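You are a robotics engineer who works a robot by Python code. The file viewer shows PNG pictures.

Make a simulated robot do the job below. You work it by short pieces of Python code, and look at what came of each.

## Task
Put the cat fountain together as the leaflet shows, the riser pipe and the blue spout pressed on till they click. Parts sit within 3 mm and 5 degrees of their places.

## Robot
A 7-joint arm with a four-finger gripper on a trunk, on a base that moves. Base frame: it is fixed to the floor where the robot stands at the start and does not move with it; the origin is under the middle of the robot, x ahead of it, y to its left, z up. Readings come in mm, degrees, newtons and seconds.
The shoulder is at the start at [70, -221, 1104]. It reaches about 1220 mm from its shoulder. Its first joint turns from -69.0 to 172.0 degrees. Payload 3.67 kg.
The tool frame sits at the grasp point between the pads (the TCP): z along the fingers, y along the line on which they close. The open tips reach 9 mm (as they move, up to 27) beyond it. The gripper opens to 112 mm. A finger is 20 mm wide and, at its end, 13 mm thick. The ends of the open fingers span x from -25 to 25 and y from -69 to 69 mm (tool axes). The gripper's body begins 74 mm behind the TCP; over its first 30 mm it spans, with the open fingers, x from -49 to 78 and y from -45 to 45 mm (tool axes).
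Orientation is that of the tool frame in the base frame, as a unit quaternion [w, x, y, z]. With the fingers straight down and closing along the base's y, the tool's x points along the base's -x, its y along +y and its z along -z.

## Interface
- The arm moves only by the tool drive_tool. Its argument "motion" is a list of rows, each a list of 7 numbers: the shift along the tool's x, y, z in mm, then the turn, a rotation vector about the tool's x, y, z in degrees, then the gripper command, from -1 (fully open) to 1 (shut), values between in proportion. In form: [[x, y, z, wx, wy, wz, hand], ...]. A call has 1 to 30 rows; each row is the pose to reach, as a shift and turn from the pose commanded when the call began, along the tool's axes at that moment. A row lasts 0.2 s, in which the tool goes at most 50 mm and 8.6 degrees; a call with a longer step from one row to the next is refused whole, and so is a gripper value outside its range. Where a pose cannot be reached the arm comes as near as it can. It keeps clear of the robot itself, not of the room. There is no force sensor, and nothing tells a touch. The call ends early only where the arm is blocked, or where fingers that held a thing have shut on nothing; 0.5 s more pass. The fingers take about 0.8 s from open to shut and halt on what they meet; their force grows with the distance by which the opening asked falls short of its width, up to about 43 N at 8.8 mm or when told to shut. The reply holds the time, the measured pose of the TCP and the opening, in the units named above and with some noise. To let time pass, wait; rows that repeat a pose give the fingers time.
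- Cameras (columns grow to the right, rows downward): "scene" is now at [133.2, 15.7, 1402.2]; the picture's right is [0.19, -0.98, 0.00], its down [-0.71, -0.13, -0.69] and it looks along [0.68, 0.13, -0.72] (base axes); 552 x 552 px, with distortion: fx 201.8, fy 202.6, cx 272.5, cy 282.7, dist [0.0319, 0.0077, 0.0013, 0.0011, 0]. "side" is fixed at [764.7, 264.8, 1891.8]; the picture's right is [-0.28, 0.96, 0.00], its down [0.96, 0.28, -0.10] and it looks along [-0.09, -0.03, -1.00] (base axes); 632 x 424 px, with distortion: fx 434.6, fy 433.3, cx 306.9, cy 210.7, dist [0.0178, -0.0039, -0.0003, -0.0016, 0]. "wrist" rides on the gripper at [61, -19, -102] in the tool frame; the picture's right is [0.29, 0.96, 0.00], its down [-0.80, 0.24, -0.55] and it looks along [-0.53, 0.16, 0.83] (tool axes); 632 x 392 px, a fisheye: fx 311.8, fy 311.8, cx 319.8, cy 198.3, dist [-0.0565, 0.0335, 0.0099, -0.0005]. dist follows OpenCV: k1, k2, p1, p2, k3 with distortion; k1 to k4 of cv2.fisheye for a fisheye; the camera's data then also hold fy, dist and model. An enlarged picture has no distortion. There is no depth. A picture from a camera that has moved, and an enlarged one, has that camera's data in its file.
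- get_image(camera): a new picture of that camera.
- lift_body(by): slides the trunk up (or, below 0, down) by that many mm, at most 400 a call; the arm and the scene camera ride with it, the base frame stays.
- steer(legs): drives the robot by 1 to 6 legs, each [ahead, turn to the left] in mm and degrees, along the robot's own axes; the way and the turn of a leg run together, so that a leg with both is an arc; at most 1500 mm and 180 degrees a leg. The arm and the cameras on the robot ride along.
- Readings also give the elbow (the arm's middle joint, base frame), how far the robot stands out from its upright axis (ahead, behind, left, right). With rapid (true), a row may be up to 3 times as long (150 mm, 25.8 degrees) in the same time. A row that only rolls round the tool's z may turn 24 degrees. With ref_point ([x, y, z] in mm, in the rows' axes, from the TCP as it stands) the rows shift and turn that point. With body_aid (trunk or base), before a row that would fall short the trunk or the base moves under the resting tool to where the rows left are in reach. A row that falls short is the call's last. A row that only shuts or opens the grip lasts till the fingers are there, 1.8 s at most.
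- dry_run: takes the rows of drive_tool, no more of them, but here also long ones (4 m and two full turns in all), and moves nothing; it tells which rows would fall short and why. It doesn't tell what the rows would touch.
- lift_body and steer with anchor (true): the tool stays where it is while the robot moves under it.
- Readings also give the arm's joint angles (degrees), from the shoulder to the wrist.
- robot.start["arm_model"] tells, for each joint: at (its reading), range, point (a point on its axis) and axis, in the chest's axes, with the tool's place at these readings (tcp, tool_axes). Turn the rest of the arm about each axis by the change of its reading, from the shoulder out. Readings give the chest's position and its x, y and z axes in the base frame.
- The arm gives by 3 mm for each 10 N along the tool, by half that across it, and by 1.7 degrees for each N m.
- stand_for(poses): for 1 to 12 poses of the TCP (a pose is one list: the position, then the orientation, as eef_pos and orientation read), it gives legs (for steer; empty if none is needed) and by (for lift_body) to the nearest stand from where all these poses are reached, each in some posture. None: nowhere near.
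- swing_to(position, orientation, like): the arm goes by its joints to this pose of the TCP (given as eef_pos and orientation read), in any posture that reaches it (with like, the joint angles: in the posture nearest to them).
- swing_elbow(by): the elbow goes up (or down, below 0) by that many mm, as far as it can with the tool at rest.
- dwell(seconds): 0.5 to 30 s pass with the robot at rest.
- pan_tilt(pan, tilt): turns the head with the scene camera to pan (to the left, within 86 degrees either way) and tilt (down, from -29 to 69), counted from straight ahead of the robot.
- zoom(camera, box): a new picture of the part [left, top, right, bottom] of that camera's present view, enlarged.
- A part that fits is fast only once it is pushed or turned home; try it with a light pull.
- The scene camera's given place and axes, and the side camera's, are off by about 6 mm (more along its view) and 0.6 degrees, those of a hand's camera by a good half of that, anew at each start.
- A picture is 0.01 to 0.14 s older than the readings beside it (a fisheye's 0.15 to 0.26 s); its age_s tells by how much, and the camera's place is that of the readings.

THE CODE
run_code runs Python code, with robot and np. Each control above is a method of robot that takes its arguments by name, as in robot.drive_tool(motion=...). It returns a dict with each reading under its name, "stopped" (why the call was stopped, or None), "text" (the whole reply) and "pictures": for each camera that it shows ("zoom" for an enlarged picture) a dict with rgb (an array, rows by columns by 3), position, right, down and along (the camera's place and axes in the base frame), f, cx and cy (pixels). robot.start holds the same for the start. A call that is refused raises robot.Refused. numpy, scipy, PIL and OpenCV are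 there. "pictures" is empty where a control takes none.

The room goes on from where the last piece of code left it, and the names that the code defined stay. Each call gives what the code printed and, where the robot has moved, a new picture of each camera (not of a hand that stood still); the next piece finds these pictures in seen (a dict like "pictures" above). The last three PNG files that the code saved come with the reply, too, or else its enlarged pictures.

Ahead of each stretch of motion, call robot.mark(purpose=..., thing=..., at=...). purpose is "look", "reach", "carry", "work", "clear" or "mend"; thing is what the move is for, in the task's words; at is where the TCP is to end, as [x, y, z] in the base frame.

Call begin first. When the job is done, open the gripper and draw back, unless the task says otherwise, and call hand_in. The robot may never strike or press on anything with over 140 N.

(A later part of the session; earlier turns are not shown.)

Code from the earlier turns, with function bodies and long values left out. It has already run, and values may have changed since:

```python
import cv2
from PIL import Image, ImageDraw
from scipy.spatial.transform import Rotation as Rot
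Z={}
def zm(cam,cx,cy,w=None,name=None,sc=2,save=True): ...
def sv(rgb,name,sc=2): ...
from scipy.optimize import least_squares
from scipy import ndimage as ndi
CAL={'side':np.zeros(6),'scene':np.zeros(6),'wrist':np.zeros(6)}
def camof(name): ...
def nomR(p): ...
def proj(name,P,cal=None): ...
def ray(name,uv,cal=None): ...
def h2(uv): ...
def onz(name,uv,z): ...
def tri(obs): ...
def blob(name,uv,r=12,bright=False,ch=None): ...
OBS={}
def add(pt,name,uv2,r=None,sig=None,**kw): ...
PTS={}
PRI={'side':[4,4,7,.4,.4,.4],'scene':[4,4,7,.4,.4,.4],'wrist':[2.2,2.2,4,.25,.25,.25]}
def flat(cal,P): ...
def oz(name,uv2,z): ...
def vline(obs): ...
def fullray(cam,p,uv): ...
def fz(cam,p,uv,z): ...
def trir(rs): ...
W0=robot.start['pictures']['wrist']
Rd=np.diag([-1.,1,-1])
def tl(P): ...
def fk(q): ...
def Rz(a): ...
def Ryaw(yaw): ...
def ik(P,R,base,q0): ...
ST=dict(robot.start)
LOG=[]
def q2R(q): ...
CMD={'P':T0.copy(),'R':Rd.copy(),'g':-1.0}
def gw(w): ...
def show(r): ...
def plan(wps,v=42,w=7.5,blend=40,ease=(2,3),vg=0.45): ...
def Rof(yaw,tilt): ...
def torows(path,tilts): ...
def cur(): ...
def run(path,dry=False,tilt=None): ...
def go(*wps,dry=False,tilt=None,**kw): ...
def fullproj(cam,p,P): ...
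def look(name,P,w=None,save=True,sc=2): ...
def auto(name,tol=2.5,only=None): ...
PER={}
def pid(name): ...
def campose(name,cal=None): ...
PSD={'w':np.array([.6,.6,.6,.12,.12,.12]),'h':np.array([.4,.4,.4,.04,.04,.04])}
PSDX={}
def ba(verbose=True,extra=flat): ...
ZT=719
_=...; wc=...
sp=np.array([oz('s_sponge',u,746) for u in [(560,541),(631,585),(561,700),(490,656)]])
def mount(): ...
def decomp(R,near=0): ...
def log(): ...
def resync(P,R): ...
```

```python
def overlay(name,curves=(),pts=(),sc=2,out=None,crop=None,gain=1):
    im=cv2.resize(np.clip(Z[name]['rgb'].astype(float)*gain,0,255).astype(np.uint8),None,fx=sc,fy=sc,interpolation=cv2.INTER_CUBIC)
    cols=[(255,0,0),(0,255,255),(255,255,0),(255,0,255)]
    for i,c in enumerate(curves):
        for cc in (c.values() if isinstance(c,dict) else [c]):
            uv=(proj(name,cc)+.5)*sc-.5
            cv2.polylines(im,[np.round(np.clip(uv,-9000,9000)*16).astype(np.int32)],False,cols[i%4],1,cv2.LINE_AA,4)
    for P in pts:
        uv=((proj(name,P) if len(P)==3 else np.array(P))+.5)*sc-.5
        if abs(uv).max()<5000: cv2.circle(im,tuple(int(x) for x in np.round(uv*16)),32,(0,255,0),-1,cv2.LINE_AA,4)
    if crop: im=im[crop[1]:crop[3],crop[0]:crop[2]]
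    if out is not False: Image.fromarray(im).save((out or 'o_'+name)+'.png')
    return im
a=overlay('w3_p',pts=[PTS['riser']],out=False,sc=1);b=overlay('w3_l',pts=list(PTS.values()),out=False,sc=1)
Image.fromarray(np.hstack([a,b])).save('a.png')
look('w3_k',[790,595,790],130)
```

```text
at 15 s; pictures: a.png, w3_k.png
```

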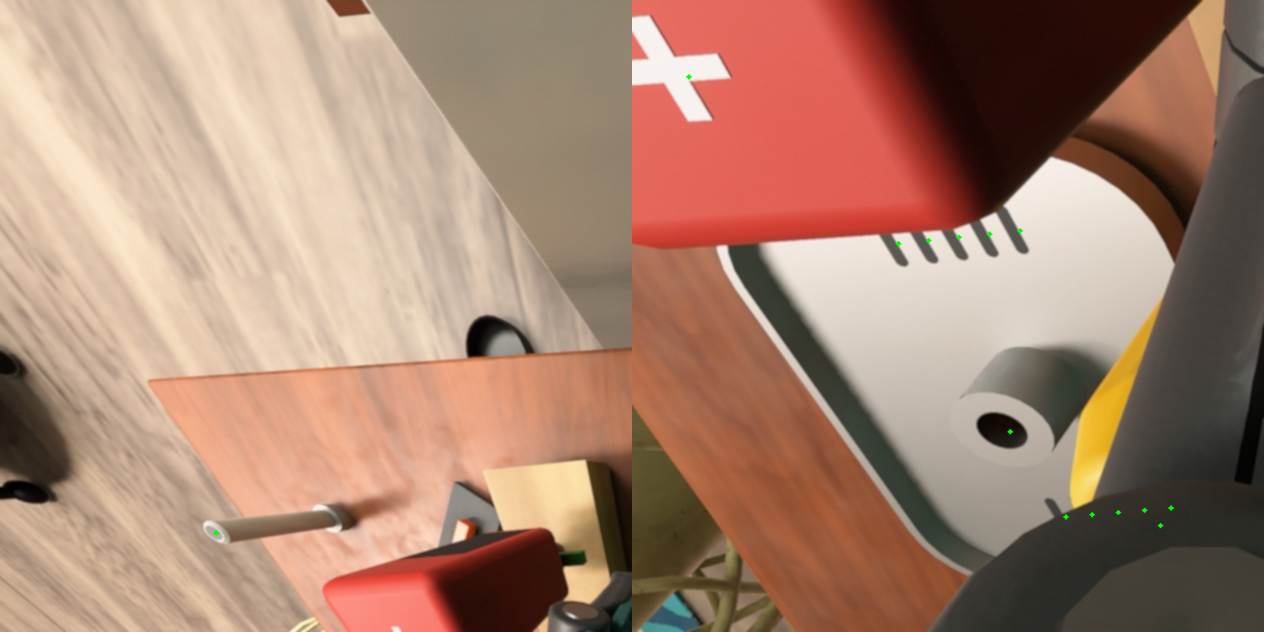

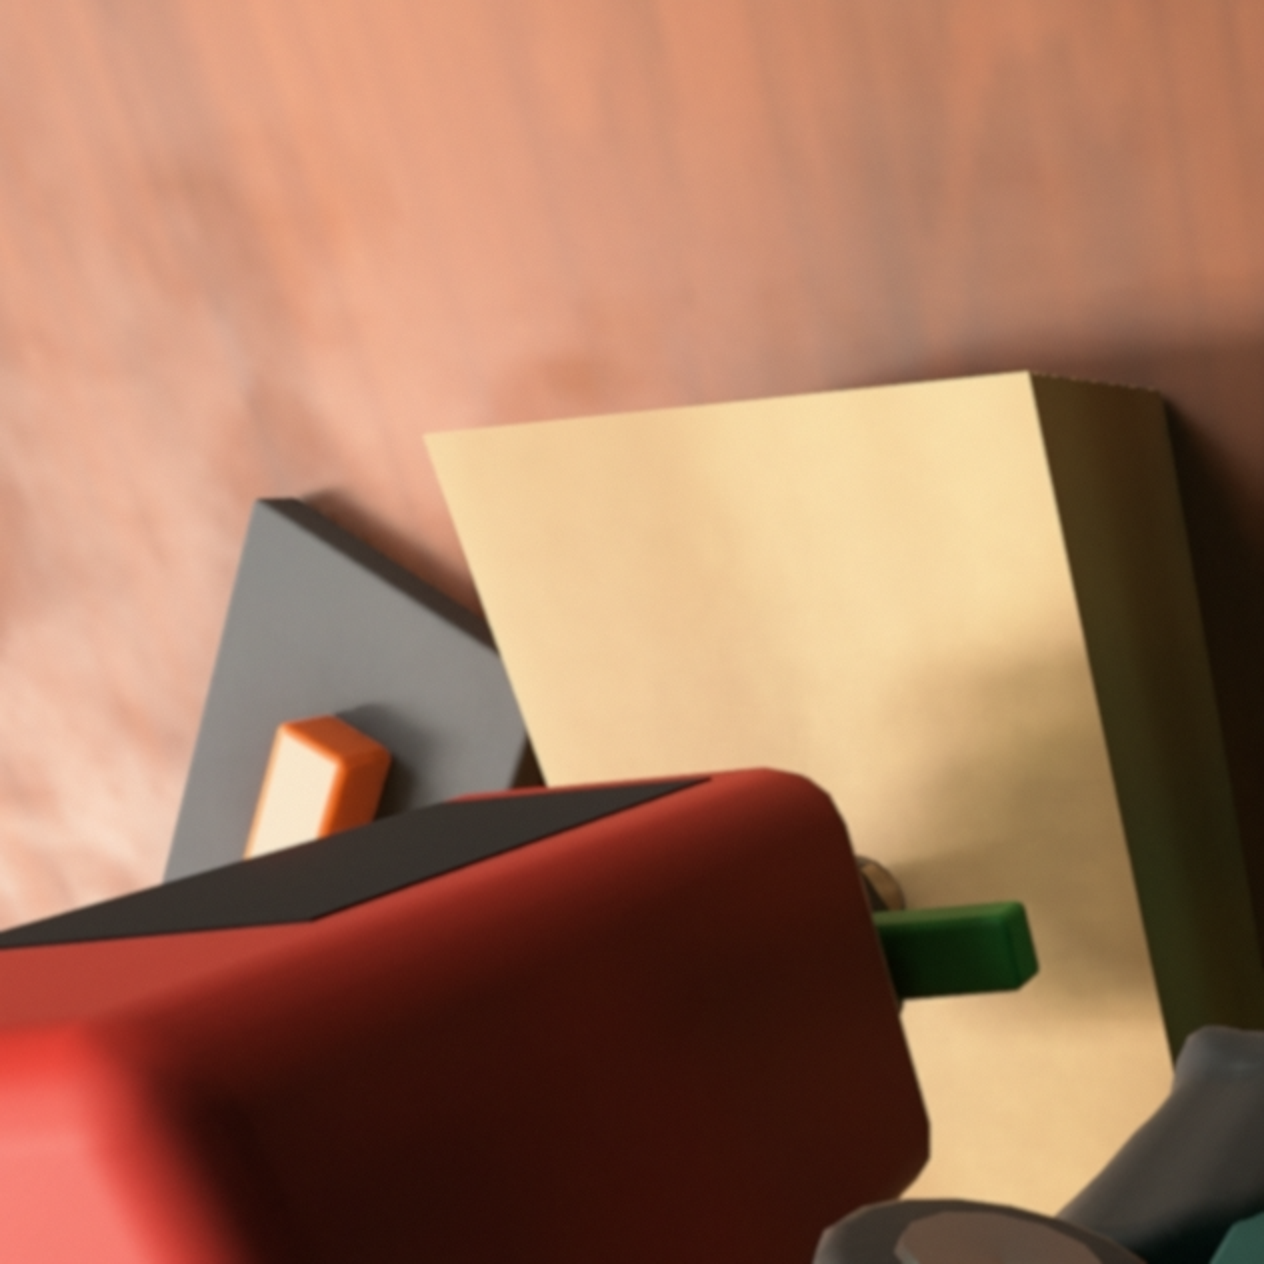

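```python
add('lidhole','w3_l',(2*370,2*430),34,ch=1,sig=.6); add('riser','w3_p',(2*214+.5,2*532+.5),sig=.7)
add('blkA','w3_k',(423,435));add('blkD','w3_k',(1030,371));add('blkD','w2_c',(546,405));add('f1b','w3_k',(256,498));add('blkC','w3_f',(391,813))
ba(False)
for k in ['spout','riser','rcross','blkAb','blkBb','lidhole']: print(k,PTS[k].round(1))
def toolpose(name):
    m,Rm=mount(); p=Z[name]; R=nomR(p)@Rm.T; C=p['position']; e=PER.get(pid(name))
    if e is not None: C=C+e[:3]; R=Rot.from_rotvec(np.radians(e[3:])).as_matrix()@R
    return C-R@m,R
P,R=toolpose('w3_f'); print(P,mount()[0])
for a,b in zip([(977,436),(893,612),(851,704),(781,851)],[(646,764),(693,771),(719,778),(768,786)]):
    X=tri([('w3_f',h2(a)),('h1_g3',h2(b))]); print(((X-P)@R).round(1),(proj('h1_g3',X)-h2(b)).round(1))
C,d=ray('w3_f',h2((447,265))); c=(C-P)@R; d=d@R; print(c+d*(26-c[2])/d[2])

def edgefit(model,x0,views,sd=None,rs=(6,4,2.5,2),step=3,verbose=True,minG=2.0):
    """model(x,name)->dict of polylines ; views: {name: [keys] or None}; optional masks in MASK[name]"""
    x=np.array(x0,float); x0=x.copy(); sd=np.full(len(x),50.) if sd is None else np.array(sd,float); free=sd>0
    IM={n:cv2.GaussianBlur(np.sqrt(Z[n]['rgb'].astype(np.float32))*16,(0,0),0.8) for n in views}
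    for r in rs:
        M={}
        for n,keys in views.items():
            m=model(x,n); H,W=IM[n].shape[:2]; L=[]
            for k in (keys or m):
                uv=proj(n,m[k]); t=np.gradient(uv,axis=0); t/=np.linalg.norm(t,axis=1)[:,None]+1e-9; nr=np.stack([-t[:,1],t[:,0]],1)
                ok=(uv[:,0]>r+2)&(uv[:,0]<W-r-3)&(uv[:,1]>r+2)&(uv[:,1]<H-r-3)
                for poly in MASK.get(n,[]): ok&=np.array([cv2.pointPolygonTest(np.array(poly,np.float32)/2,(float(a),float(b)),False)<0 for a,b in uv])
                idx=np.where(ok)[0]
                if not len(idx): continue
                s=np.arange(-r-.5,r+.51,.25); prof=0
                for tt in (-1,0,1):
                    Q=uv[idx,None]+nr[idx,None]*s[None,:,None]+tt*t[idx,None]
                    prof=prof+np.stack([ndi.map_coordinates(IM[n][...,c],[Q[...,1],Q[...,0]],order=1) for c in range(3)],-1)/3
                g=np.linalg.norm(prof[:,4:]-prof[:,:-4],axis=2); ss=s[2:-2]; j=g.argmax(1); gm=g.max(1)
                wgt=np.clip(g-0.7*gm[:,None],0,None)*(abs(ss[None]-ss[j][:,None])<1.6); so=(wgt*ss).sum(1)/(wgt.sum(1)+1e-9)
                good=(gm>minG)&(j>0)&(j<len(ss)-1)
                if good.any(): L.append((k,idx[good],(uv[idx]+nr[idx]*so[:,None])[good],nr[idx][good]))
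            M[n]=L
        def f(y):
            xx=x.copy(); xx[free]=y; res=[(y-x0[free])/sd[free]]
            for n,L in M.items():
                m=model(xx,n)
                for k,i,q,nr in L: res.append(((proj(n,m[k][i])-q)*nr).sum(1))
            return np.concatenate(res)
        s=least_squares(f,x[free],loss='cauchy',f_scale=max(0.6,r/4)); x[free]=s.x
    if verbose:
        print('fit',x.round(2))
        for n,L in M.items():
            m=model(x,n); print('  ',n,{k:(len(i),round(float(np.median(((proj(n,m[k][i])-q)*nr).sum(1))),1)) for k,i,q,nr in L})
    return x
MASK={}
def seg(a,b,n=14,m=0.12): t=np.linspace(m,1-m,n)[:,None]; return np.array(a,float)*(1-t)+np.array(b,float)*t
def place(d,x,y,z,yaw,tx=0,ty=0):
    R=Rot.from_rotvec(np.radians([tx,ty,0])).as_matrix()@Rz(yaw); return {k:v@R.T+[x,y,z] for k,v in d.items()}
def boxe(L,Wd,z0,z1,pre='',cx=0,m=.12):
    c=[(cx+L/2,-Wd/2),(cx+L/2,Wd/2),(cx-L/2,Wd/2),(cx-L/2,-Wd/2)]; nm=['+x','+y','-x','-y']; d={}
    for i in range(4):
        a,b=c[i],c[(i+1)%4]
        d[pre+'t'+nm[i]]=seg((*a,z1),(*b,z1),m=m); d[pre+'b'+nm[i]]=seg((*a,z0),(*b,z0),m=m); d[pre+'v'+str(i)]=seg((*a,z0),(*a,z1),8,m=m)
    return d
def silbox(name,x,y,z,yaw,L,Wd,H,tx=0,ty=0,rr=1.0,pre='',z0=0,cx=0):
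    """silhouette edges of a rounded box seen from this camera"""
    R=Rot.from_rotvec(np.radians([tx,ty,0])).as_matrix()@Rz(yaw); O=np.array([x,y,z])+R@[cx,0,z0+H/2]; c=(campose(name)[0]-O)@R; h=np.array([L,Wd,H])/2; d={}
    for a in range(3):
        i,j=[k for k in range(3) if k!=a]
        for si in (-1,1):
            for sj in (-1,1):
                p=np.zeros(3);p[i]=si*(h[i]-rr);p[j]=sj*(h[j]-rr); e=np.eye(3)[a]; n=np.cross(e,c-p); n/=np.linalg.norm(n); n*=np.sign(n[i]*si+n[j]*sj)
                k=pre+'+-'[si<0]+'xyz'[i]+'+-'[sj<0]+'xyz'[j]
                d[k]=seg(p+n*rr-e*h[a],p+n*rr+e*h[a],max(5,int(h[a])))@R.T+O
                VIS[(name,k)]=(si*c[i]>h[i])!=(sj*c[j]>h[j])
    return d
VIS={}
def vis(model,x,names): return {n:[k for k in model(np.array(x,float),n) if VIS.get((n,k),True)] for n in names}
msp=lambda x,n: silbox(n,*x[:7],rr=1.5)
x0=[898,525.5,719,-16.7,36,24,30]
v=vis(msp,x0,['s_sponge','w3_s'])
XS=edgefit(msp,x0,v,rs=(12,8,4,2.5,2),sd=[9,9,1,9,9,9,1])
for n in v: overlay(n,[{k:msp(XS,n)[k] for k in v[n]}],crop=(350,420,850,900))
```

```text
cost 18.4
side [-0.32 -0.38  2.23 -0.09  0.02  0.13] sd [1.19 1.63 3.58 0.09 0.06 0.15]
scene [-3.08  0.24 -0.43 -0.21  0.26  0.07] sd [1.66 2.13 2.62 0.08 0.13 0.12]
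wrist [ 0.27 -1.23 -3.94  0.15  0.01 -0.68] sd [1.18 1.67 2.34 0.08 0.11 0.14]
h [-0.06  0.06  0.05  0.01  0.    0.  ]
h1 [ 0.05 -0.04 -0.05 -0.01 -0.   -0.01]
w0 [-0.05 -0.3   0.3  -0.07  0.04  0.02]
w1 [ 0.13  0.32 -0.09  0.11 -0.03  0.11]
w2 [-0.39 -0.06 -0.75 -0.07  0.07 -0.08]
w3 [ 0.35 -0.    0.52  0.04 -0.01  0.05]
spout [621.9 482.7 745.7]
riser [575.2 550.4 811.8]
rcross [799.3 543.1 946.1]
blkAb [757.2 591.3 718.8]
blkBb [778.5 402.1 719.6]
lidhole [659.6 317.5 752.5]
[894.53485533 526.26173081 937.44169358] [  61.7069629   -17.98599017 -103.3687385 ]
[25.5 26.3 25.9] [ 1.2 -1.2]
[ 6.3 26.1 25.1] [ 0.8 -0.9]
[-4.6 25.8 25.2] [ 1.1 -1.3]
[-24.2  25.7  24.7] [ 0.8 -1.1]
[ 25.35102406 -23.16054215  26.        ]
Traceback (most recent call last):
  File "code20", line 77, in <module>
    XS=edgefit(msp,x0,v,rs=(12,8,4,2.5,2),sd=[9,9,1,9,9,9,1])
  File "code20", line 44, in edgefit
    s=least_squares(f,x[free],loss='cauchy',f_scale=max(0.6,r/4)); x[free]=s.x
  File "code20", line 42, in f
    for k,i,q,nr in L: res.append(((proj(n,m[k][i])-q)*nr).sum(1))
                                           ~~~~^^^
IndexError: index 5 is out of bounds for axis 0 with size 5
at 15 s; pictures: none, as the robot has not moved
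```

```python
MNT=np.array([61.45,-18.5,-102.4])
def mount(): return MNT, Rot.from_matrix([L[1].T@L[3] for L in LOG]).mean().as_matrix()
PAD=[((977,436),(25,24.6,26)),((893,612),(5,24.6,26)),((851,704),(-5,24.6,26)),((781,851),(-25,24.6,26)),((447,265),(25,-24.6,26))]
def extra(cal,P):
    c=cal['wrist']; Rm=RM; C=MNT+Rm@c[:3]; R=Rm@Rot.from_rotvec(np.radians(c[3:])).as_matrix(); p=Z['w3_f']
    q=(np.array([b for a,b in PAD])-C)@R; uv=p['f']*q[:,:2]/q[:,2:]+[p['cx'],p['cy']]
    return np.r_[flat(cal,P),((uv-h2([a for a,b in PAD]))/4).ravel()]
RM=mount()[1]
ba(False,extra); print((extra(CAL,PTS)[-10:]*4).round(1))
for k in ['spout','riser','rcross','blkAb','blkBb','lidhole']: print(k,PTS[k].round(1))
def silbox(name,x,y,z,yaw,L,Wd,H,tx=0,ty=0,rr=1.0,pre='',z0=0,cx=0,N=14):
    R=Rot.from_rotvec(np.radians([tx,ty,0])).as_matrix()@Rz(yaw); O=np.array([x,y,z])+R@[cx,0,z0+H/2]; c=(campose(name)[0]-O)@R; h=np.array([L,Wd,H])/2; d={}
    for a in range(3):
        i,j=[k for k in range(3) if k!=a]
        for si in (-1,1):
            for sj in (-1,1):
                p=np.zeros(3);p[i]=si*(h[i]-rr);p[j]=sj*(h[j]-rr); e=np.eye(3)[a]; n=np.zeros(3); n[i]=(c-p)[j]; n[j]=-(c-p)[i]; n/=np.linalg.norm(n); n*=np.sign(n[i]*si+n[j]*sj)
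                k=pre+'+-'[si<0]+'xyz'[i]+'+-'[sj<0]+'xyz'[j]
                d[k]=seg(p+n*rr-e*h[a],p+n*rr+e*h[a],N)@R.T+O
                VIS[(name,k)]=(si*c[i]>h[i])!=(sj*c[j]>h[j])
    return d
x0=[897,526.5,719,-16.7,36,24,30]
v=vis(msp,x0,['s_sponge','w3_s'])
XS=edgefit(msp,x0,v,rs=(12,8,4,2.5,2),sd=[9,9,1,9,9,9,1])
for n in v: overlay(n,[{k:msp(XS,n)[k] for k in v[n]}],crop=(350,420,850,900))
```

```text
cost 19.9
side [-0.24 -0.32  5.66 -0.07  0.01  0.04] sd [1.16 1.61 2.12 0.09 0.06 0.1 ]
scene [-2.54  0.61  2.07 -0.22  0.21  0.  ] sd [1.37 1.45 1.6  0.08 0.1  0.09]
wrist [-1.   -1.74 -2.48  0.15  0.05 -0.75] sd [0.45 0.45 1.35 0.08 0.09 0.1 ]
h [-0.02  0.04  0.05  0.    0.   -0.  ]
h1 [ 0.01 -0.02 -0.05 -0.01  0.   -0.  ]
w0 [-0.14 -0.32  0.28 -0.06  0.05  0.02]
w1 [ 0.07  0.35 -0.1   0.12 -0.02  0.11]
w2 [-0.31  0.16 -0.78 -0.06  0.05 -0.07]
w3 [ 0.4  -0.23  0.62  0.02 -0.01  0.06]
[-0.8 -2.2 -2.1  2.8 -0.4 -1.6 -0.4 -0.   0.3  0.7]
spout [621.4 481.9 745.1]
riser [574.7 549.3 811.1]
rcross [798.4 542.4 945. ]
blkAb [756.3 590.4 718.3]
blkBb [777.8 401.7 719.1]
lidhole [659.3 317.1 751.9]
fit [895.37 525.82 718.28 -16.77  35.91  22.81  30.32]
   s_sponge {'-y-z': (14, 0.2), '+y+z': (14, -0.2), '-x-z': (14, -0.7), '+x+z': (14, -0.3), '-x+y': (14, -0.8), '+x-y': (14, -0.1)}
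   w3_s {'-y+z': (14, -0.0), '+y-z': (14, 0.1), '-x-z': (14, 0.2), '+x+z': (9, -0.2), '-x-y': (14, -0.1), '+x+y': (14, -0.1)}
at 15 s; pictures: o_s_sponge.png, o_w3_s.png
```

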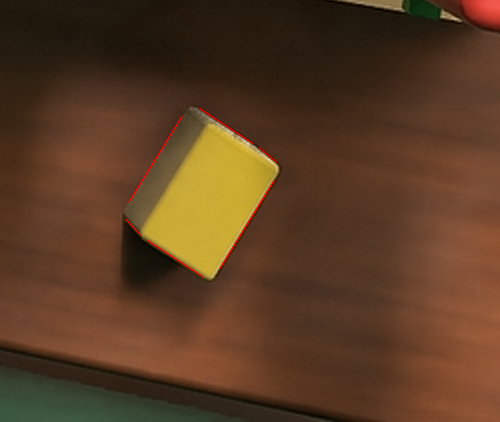

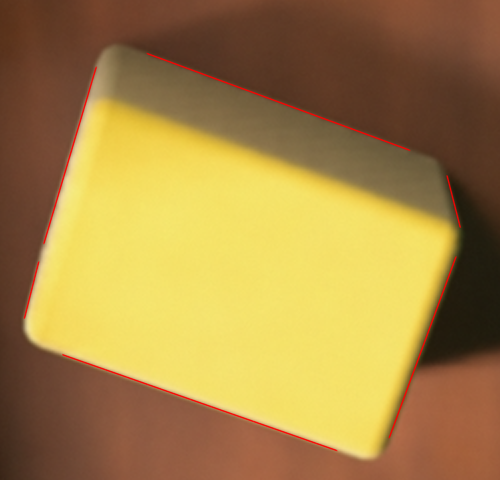

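```python
ZT=718.5
for a,b in [((516,282),(453,628)),((472,433),(599,725)),((776,521),(864,503))]:
    X=tri([('s_basin',h2(a)),('w2_b',h2(b))]); print(X.round(1),(proj('s_basin',X)-h2(a)).round(1))
def rrect(L,Wd,r,z,pre='',N=16,corners=True):
    a,b=L/2,Wd/2; d={pre+'+x':seg((a,r-b,z),(a,b-r,z),N,0.02),pre+'+y':seg((a-r,b,z),(r-a,b,z),N,0.02),pre+'-x':seg((-a,b-r,z),(-a,r-b,z),N,0.02),pre+'-y':seg((r-a,-b,z),(a-r,-b,z),N,0.02)}
    if corners:
        for i,(sx,sy) in enumerate([(1,1),(-1,1),(-1,-1),(1,-1)]):
            t=np.linspace(0,np.pi/2,7)+i*np.pi/2; d[pre+'c%d'%i]=np.stack([sx*(a-r)+r*np.cos(t),sy*(b-r)+r*np.sin(t),0*t+z],1)
    return d
for z in (795,800,805): print(z,[oz('s_basin',u,z).round(1) for u in [(700,145),(560,685),(290,330),(970,500)]],oz('h_basin',(740,221),z).round(1),oz('w2_b',(880,970),z).round(1),oz('w2_b',(350,1035),z).round(1))
```

```text
[813.5 243.4 734.3] [-0.1 -0.3]
[856.  243.4 733.5] [-0.1 -0.2]
[855.7 329.4 735.2] [0.2 0.3]
795 [array([763.9, 280.5, 795. ]), array([906.1, 284.3, 795. ]), array([839.1, 192. , 795. ]), array([831.8, 372.4, 795. ])] [915.  287.2 795. ] [910.2 274.9 795. ] [841.  183.6 795. ]
800 [array([763.9, 280.4, 800. ]), array([905.4, 284.2, 800. ]), array([838.8, 192.4, 800. ]), array([831.5, 371.9, 800. ])] [908.6 285.  800. ] [906.2 278.5 800. ] [838.1 188.5 800. ]
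805 [array([763.9, 280.3, 805. ]), array([904.8, 284.1, 805. ]), array([838.4, 192.7, 805. ]), array([831.2, 371.4, 805. ])] [902.1 282.8 805. ] [902.3 282.1 805. ] [835.2 193.5 805. ]
at 15 s; pictures: none, as the robot has not moved
```

```python
# basin frame: x along the long axis toward the sponge seat
def mb(x,n):
    d=rrect(x[4],x[5],x[6],x[7],'o'); d.update(rrect(x[4],x[5],x[6],0,'b')); t=x[8]
    d.update(rrect(x[4]-2*t,x[5]-2*t,x[6]-t,x[7]-x[9],'i'))
    return place(d,*x[:4])
x0=[834.8,282,ZT,90.5,180,142,30,84,5,2]
for n in ['s_basin','w2_b','h_basin']: overlay(n,[mb(np.array(x0),n)])
```

```text
at 15 s; pictures: o_s_basin.png, o_w2_b.png, o_h_basin.png
```

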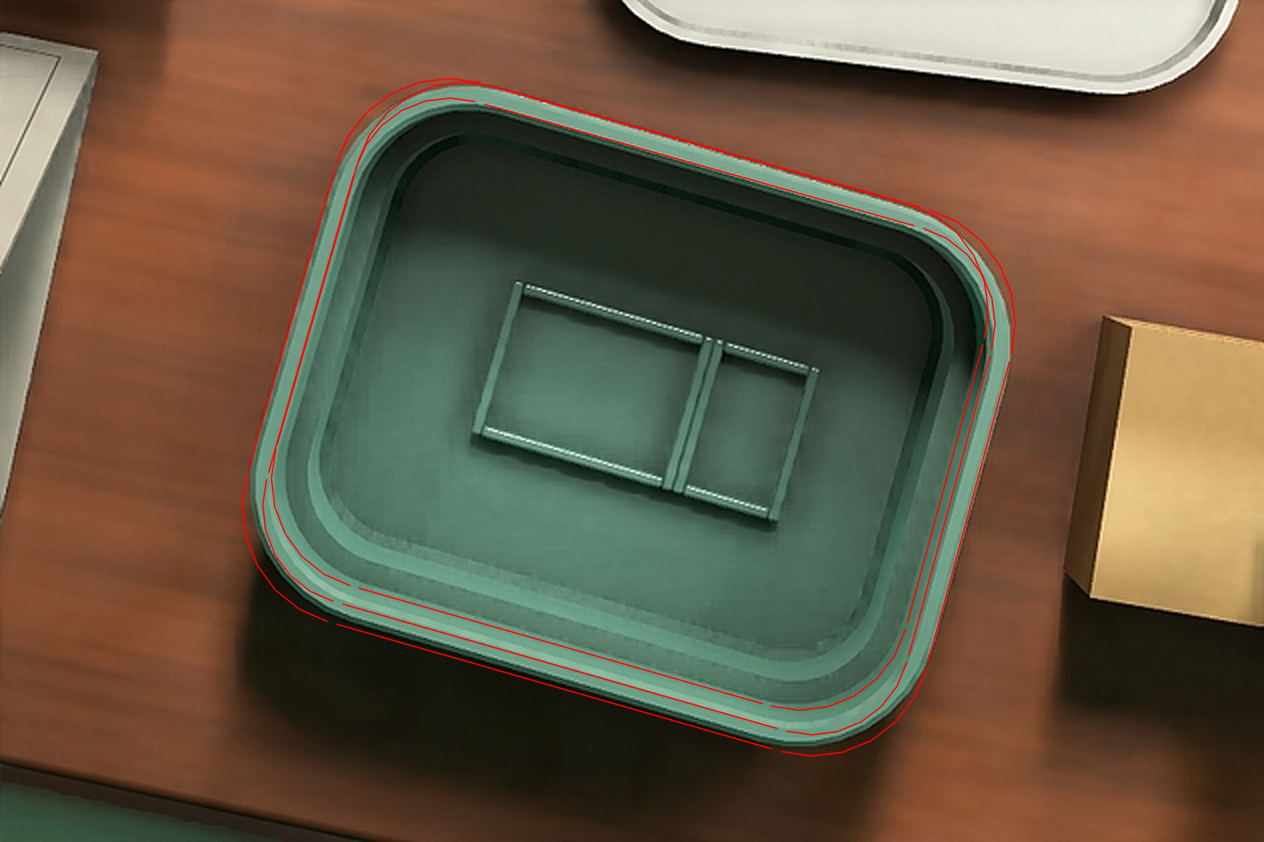

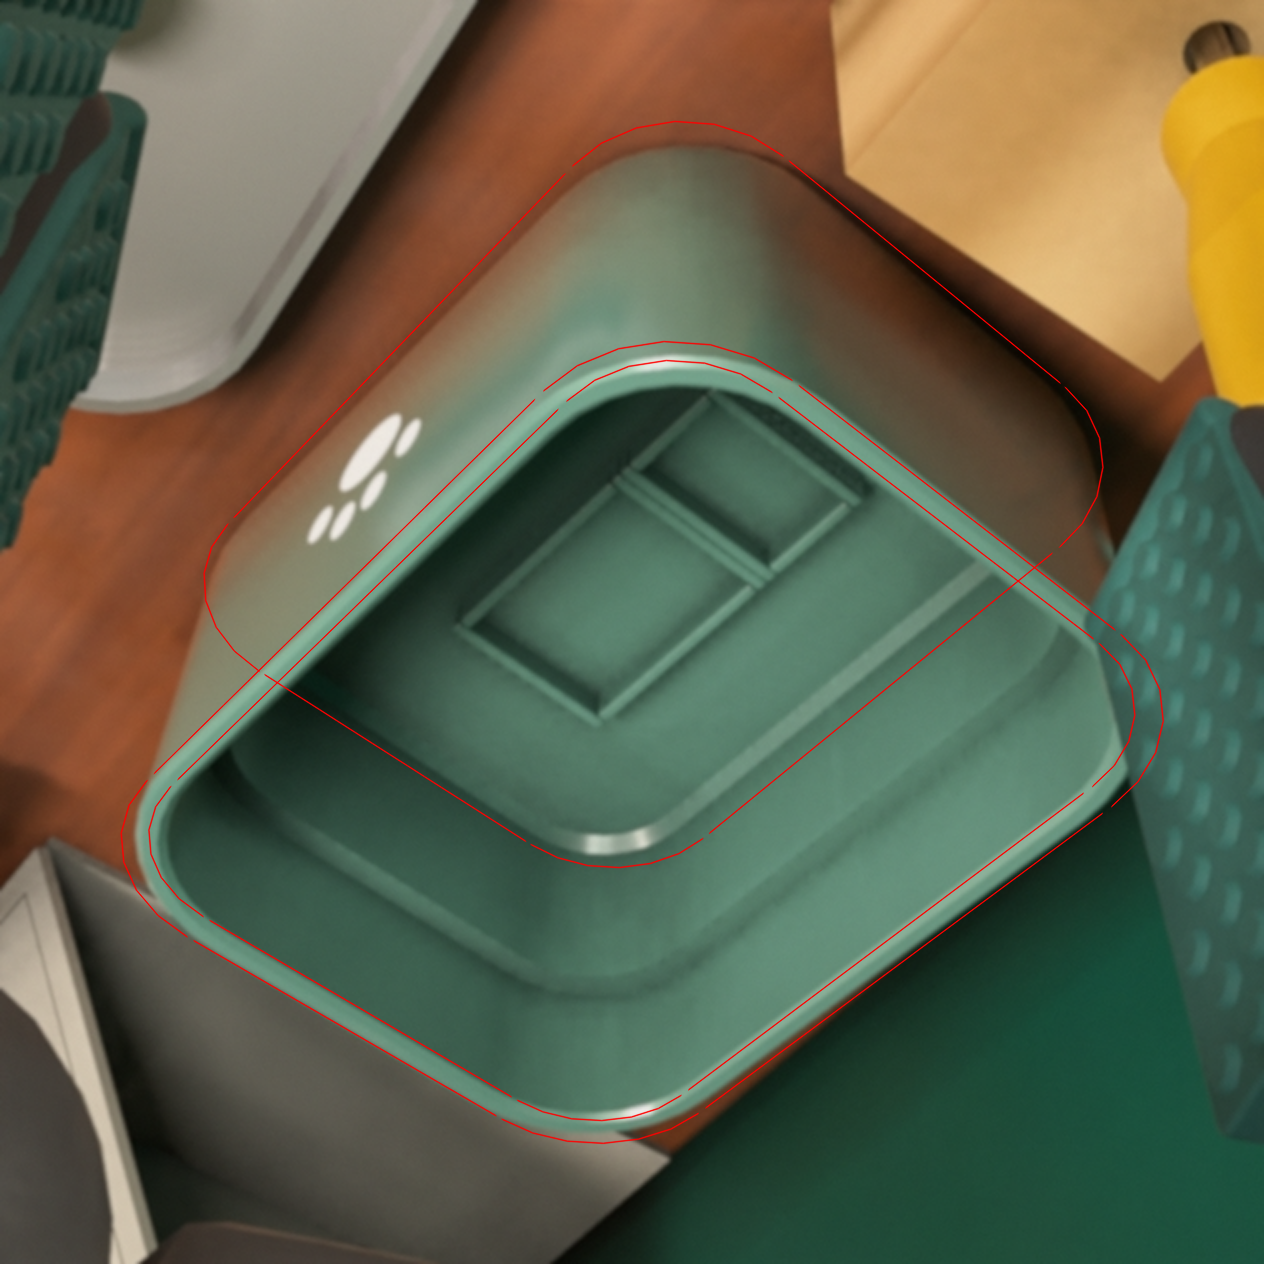

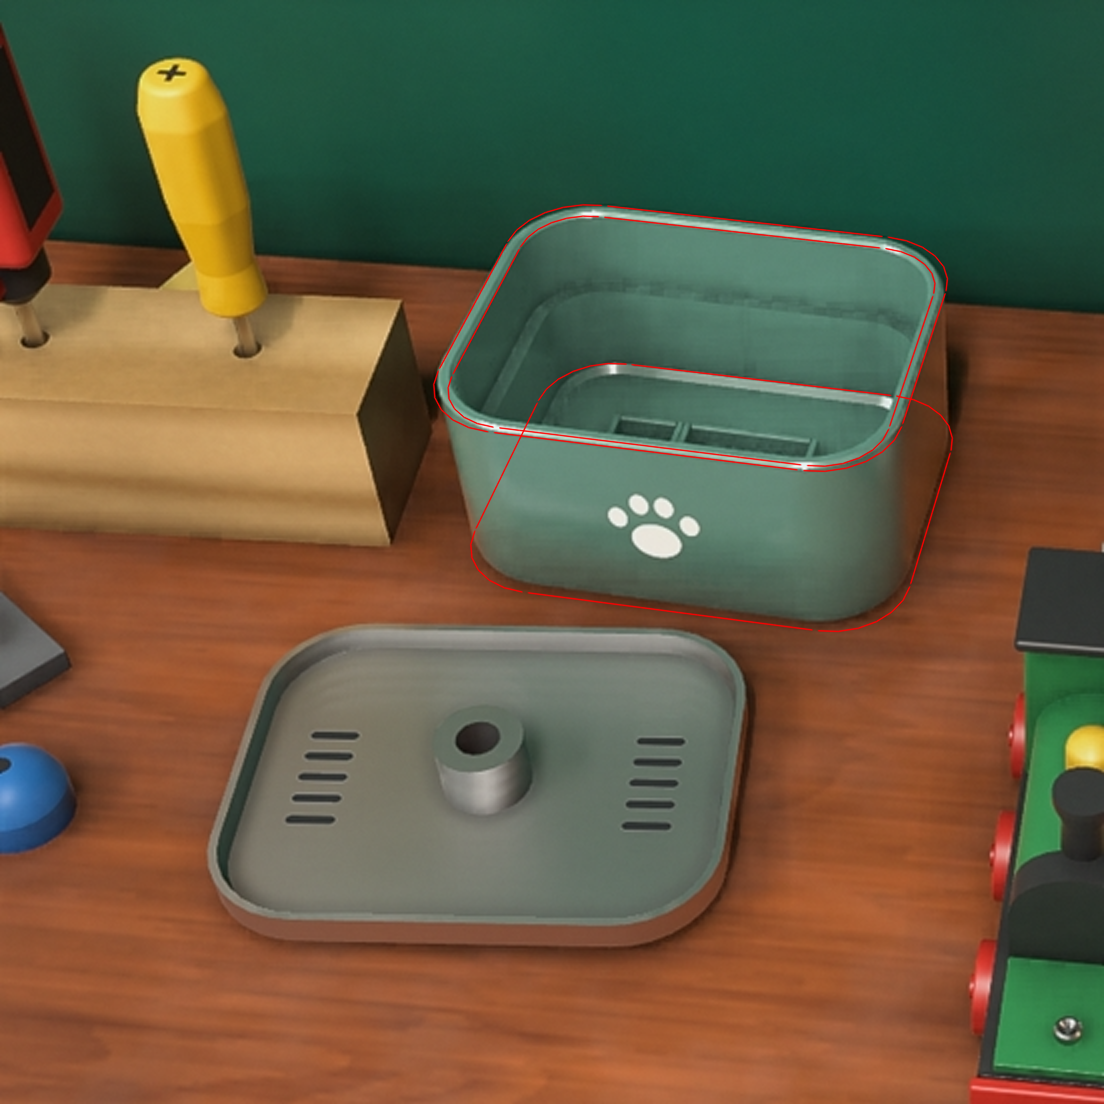

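```python
resync([894.7,526.1,937.5],Rof(74.47,[0.15,0.45,0]))
robot.mark(purpose='reach',thing='yellow sponge',at=[895.4,525.8,759.5])
r=go((895.4,525.8,759.5,73.2,gw(50)),v=36); log()
look('w4_s',[895.4,525.8,740],200); look('h1_g4',[860,500,880],110)
overlay('w4_s',[msp(XS,'w4_s')],out='w4_s')
```

```text
stopped None | t 16.7 pos [896.3, 526.5, 757.4] yaw 73.01 z [-0.0048 -0.0036 -1.    ] w 48.7 | q [100.8, 32.1, 55.3, 73.8, 108.5, 65.7, 8.4] elbow [795.8, 93.4, 1168.6] chest [95.7, 39.5, 1104.1]
["joints allow a turn about the tool's z of: [170.0, -180.0]"]
cam-derived tcp [896.3 525.1 757.9] yaw 72.96 tilt [-0.16  0.24  0.  ] | cmd [895.4 525.8 759.5] 73.20 | mount now [  60.1  -18.1 -102.9]
at 17 s; pictures: scene, wrist, side, h1_g4.png, w4_s.png
```

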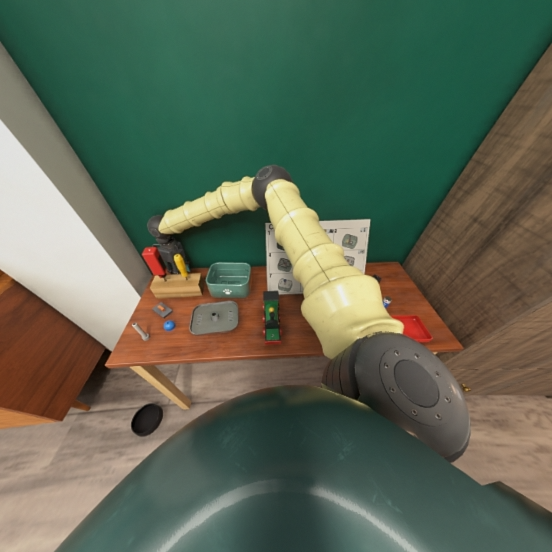

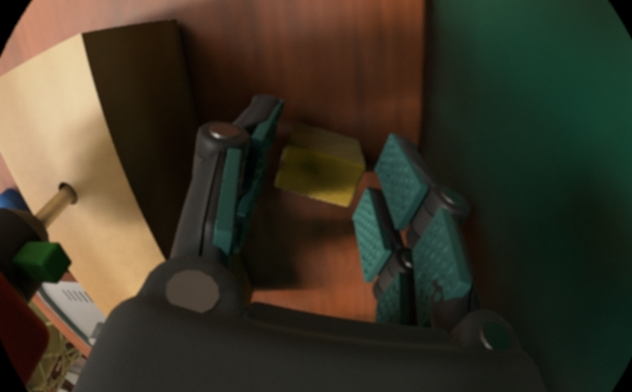

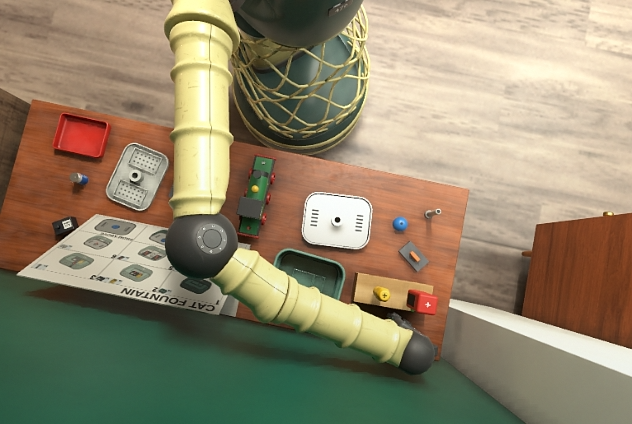

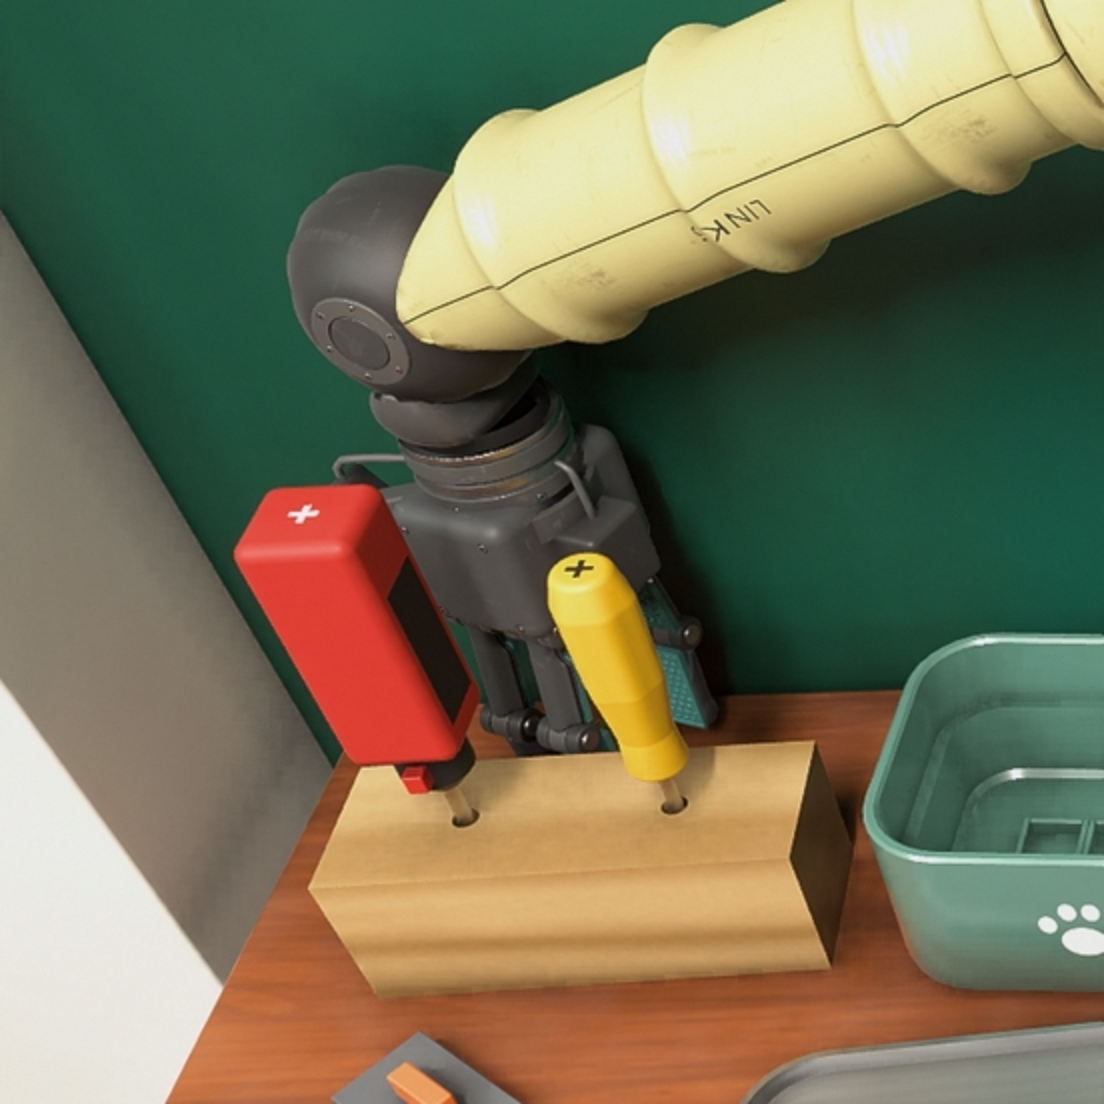

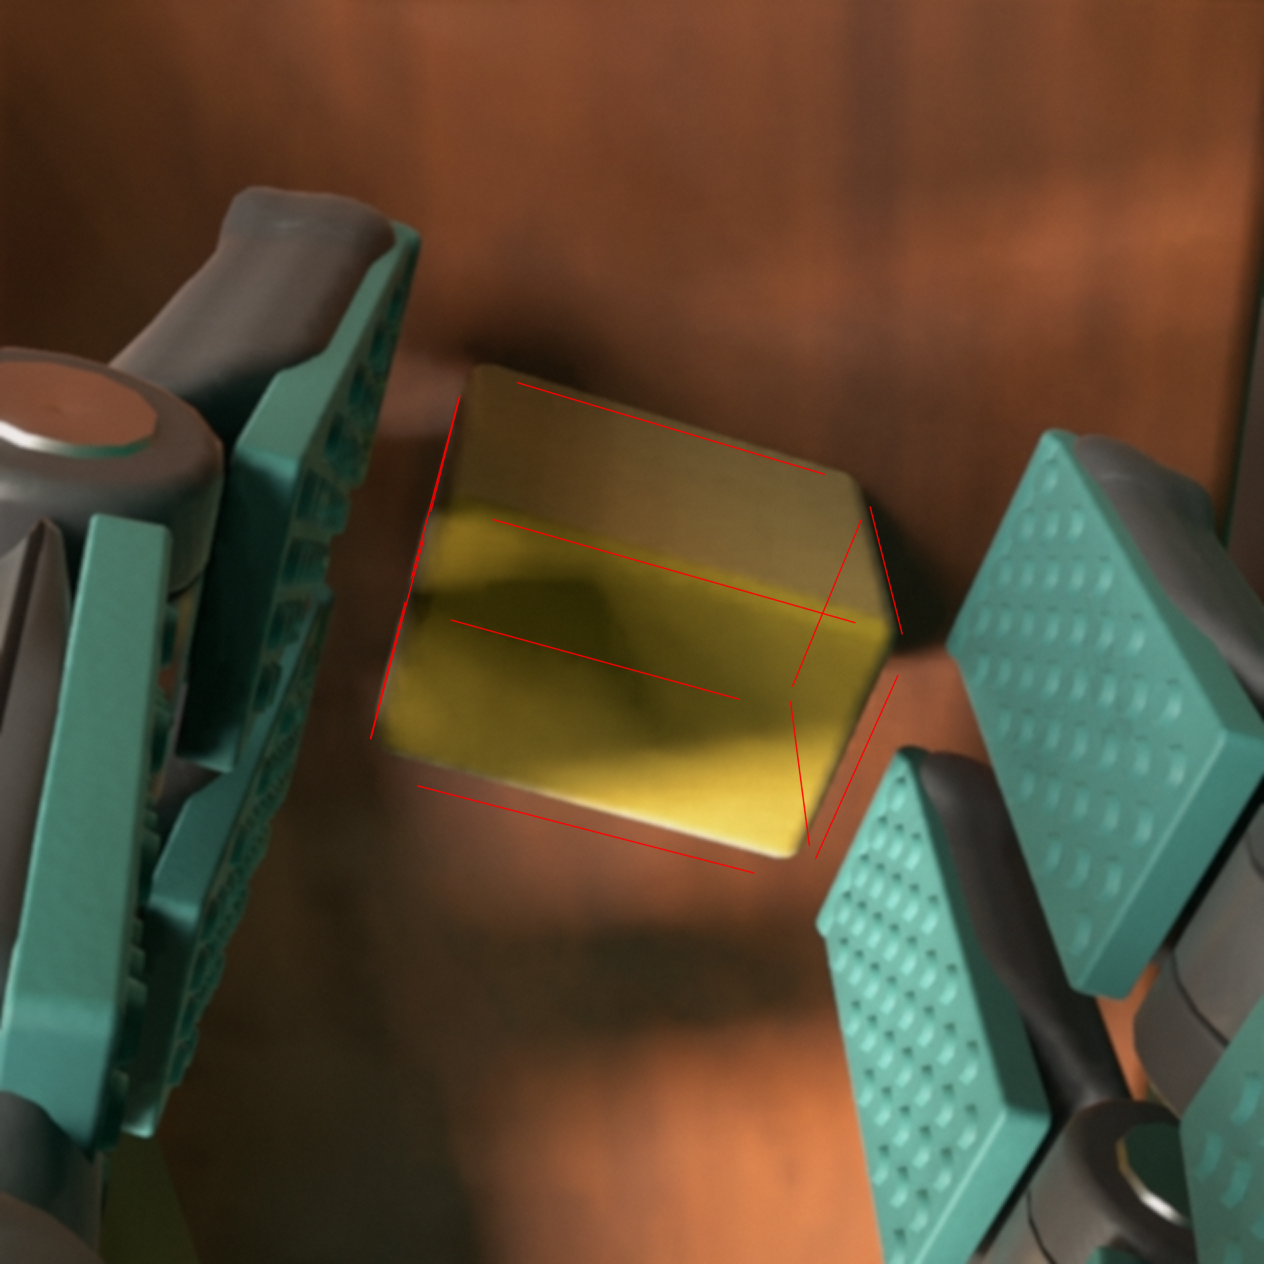

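```python
def grip(w,dz=0,n=1):
    c=np.array(cur()); c[2]+=dz; c[4]=gw(w); return run([c]*n)
r=grip(30,1.0); log()
look('w5_s',[895.4,525.8,740],200)
x0=[895.6,526,ZT,-16.8,35,22,28]
v=vis(msp,x0,['s_sponge','w3_s','w4_s'])
XS=edgefit(msp,x0,v,rs=(8,4,2.5,2),sd=[9,9,.5,9,9,9,3])
```

```text
stopped None | t 17.4 pos [895.6, 525.0, 761.3] yaw 73.01 z [-0.0048 -0.0036 -1.    ] w 35.9 | q [100.9, 32.1, 55.3, 73.8, 108.5, 65.8, 8.3] elbow [794.3, 92.8, 1168.8] chest [95.6, 39.4, 1104.1]
["joints allow a turn about the tool's z of: [170.0, -180.0]"]
cam-derived tcp [897.7 524.9 761.1] yaw 73.01 tilt [-0.12  0.32  0.  ] | cmd [895.4 525.8 760.5] 73.20 | mount now [  61.8  -16.4 -102.3]
fit [895.22 524.91 714.42 -17.1   36.12  23.38  29.27]
   s_sponge {'-y-z': (5, 0.3), '-x-z': (14, -0.8), '+x+z': (14, -0.4), '-x+y': (14, -0.5), '+x-y': (10, 0.9)}
   w3_s {'-y+z': (14, -0.3), '+y-z': (14, 0.2), '-x-z': (14, 0.1), '+x+z': (6, -0.1), '-x-y': (14, 0.4), '+x+y': (14, 0.9)}
   w4_s {'-y+z': (12, 0.1), '+y-z': (14, -0.1), '-x-z': (14, 0.7), '+x+z': (7, -0.1), '-x-y': (12, -0.8), '+x+y': (14, -1.0)}
at 17 s; pictures: scene, wrist, side, w5_s.png
```

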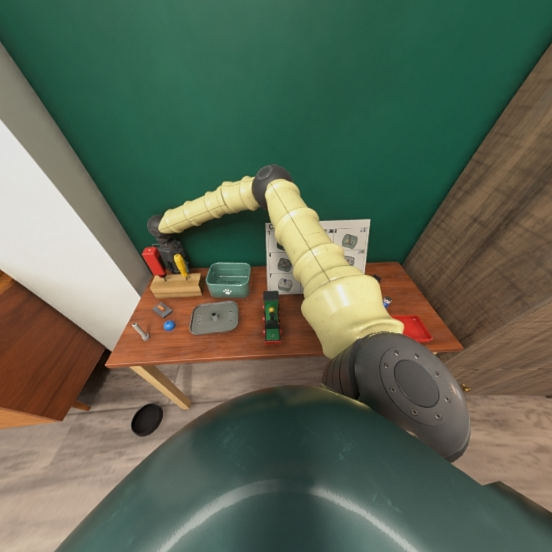

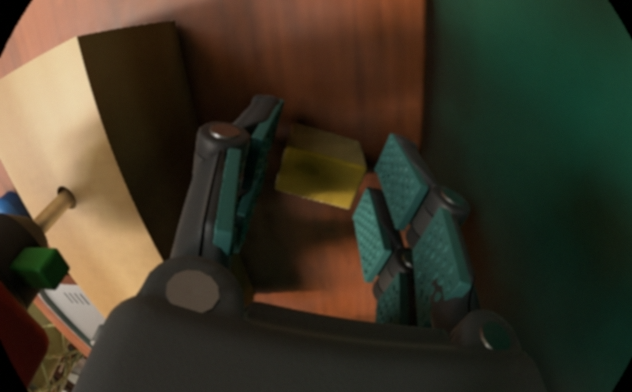

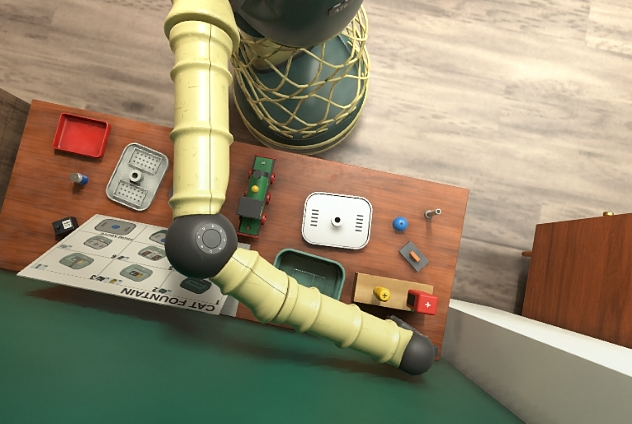

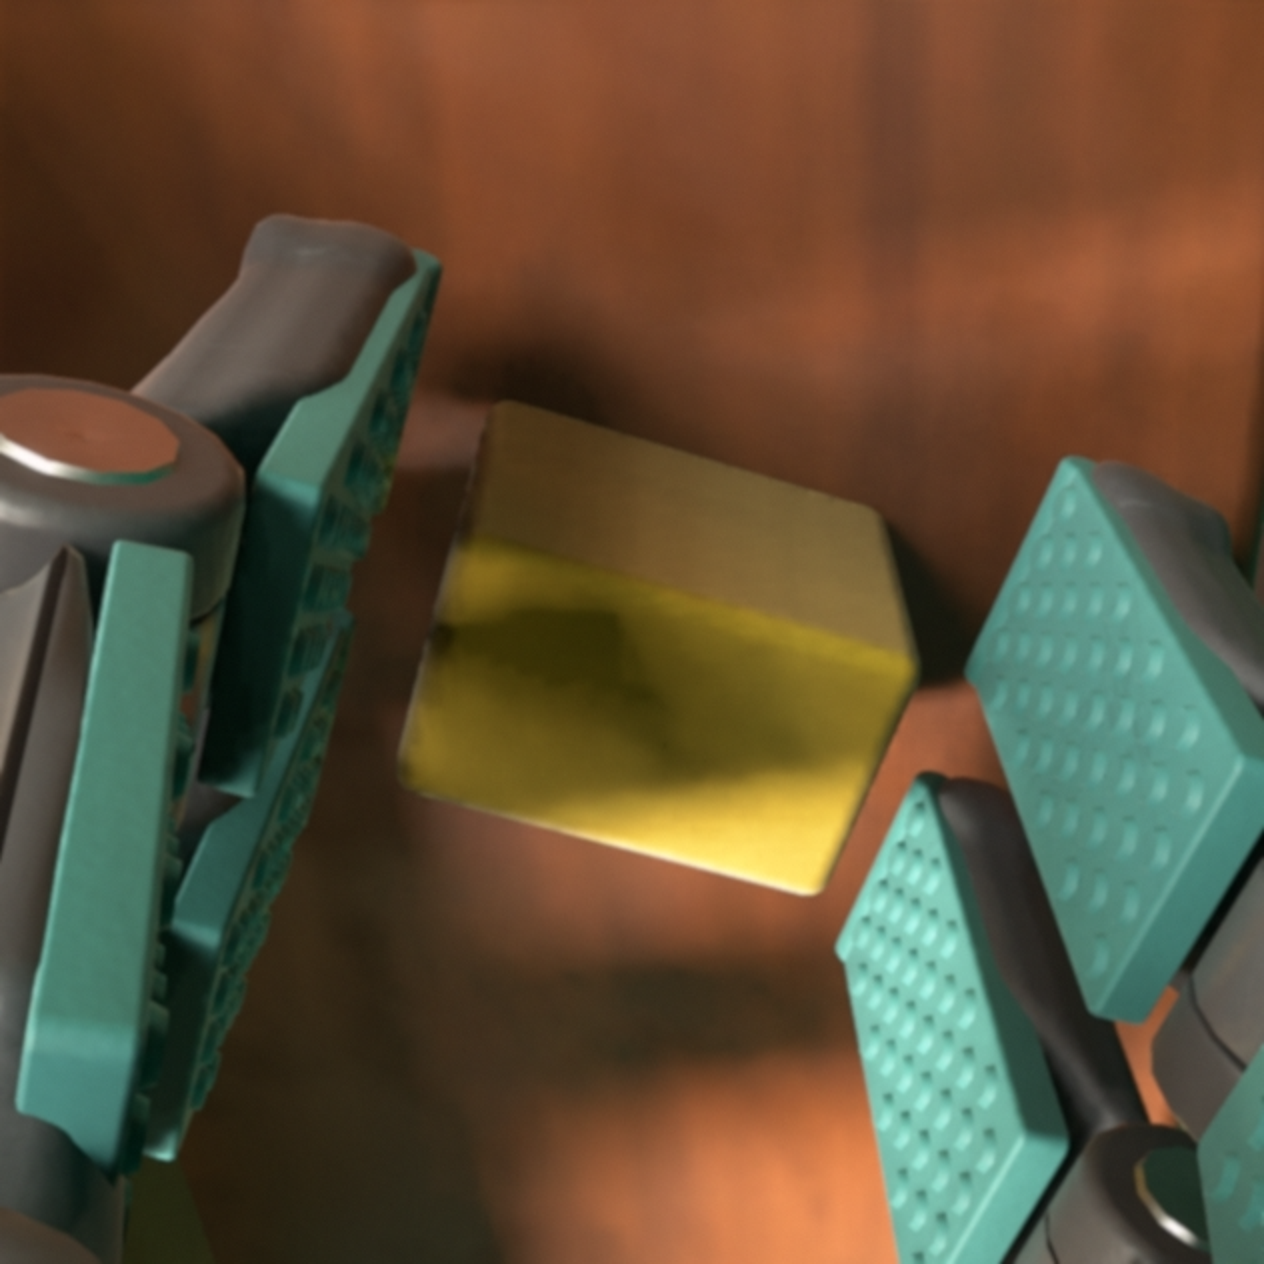

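```python
PSD['w']=np.array([1.1,1.1,1.1,.12,.12,.12])
robot.mark(purpose='carry',thing='yellow sponge',at=[834.6,315,765])
g=CMD['g']
r=go((894,523,850,74,g),(888,405,885,82,g),(834.6,315,878,90.3,g),(834.6,315,795,90.3,g),blend=[45,40,35],v=38); log()
look('w6_s',[834.6,300,735],240); look('h1_g6',[835,300,780])
```

```text
stopped None | t 20.4 pos [835.4, 315.3, 794.8] yaw 90.32 z [-0.0028  0.0028 -1.    ] w 35.9 | q [112.0, 56.1, 50.8, 106.5, 96.6, 67.0, 1.1] elbow [809.3, -129.1, 1200.7] chest [96.2, 40.1, 1104.9]
["joints allow a turn about the tool's z of: [170.0, -170.0]"]
cam-derived tcp [836.  314.9 796.6] yaw 90.35 tilt [0.06 0.23 0.  ] | cmd [834.6 315.  795. ] 90.30 | mount now [  61.2  -17.8 -104.1]
at 20 s; pictures: scene, wrist, side, w6_s.png, h1_g6.png
```

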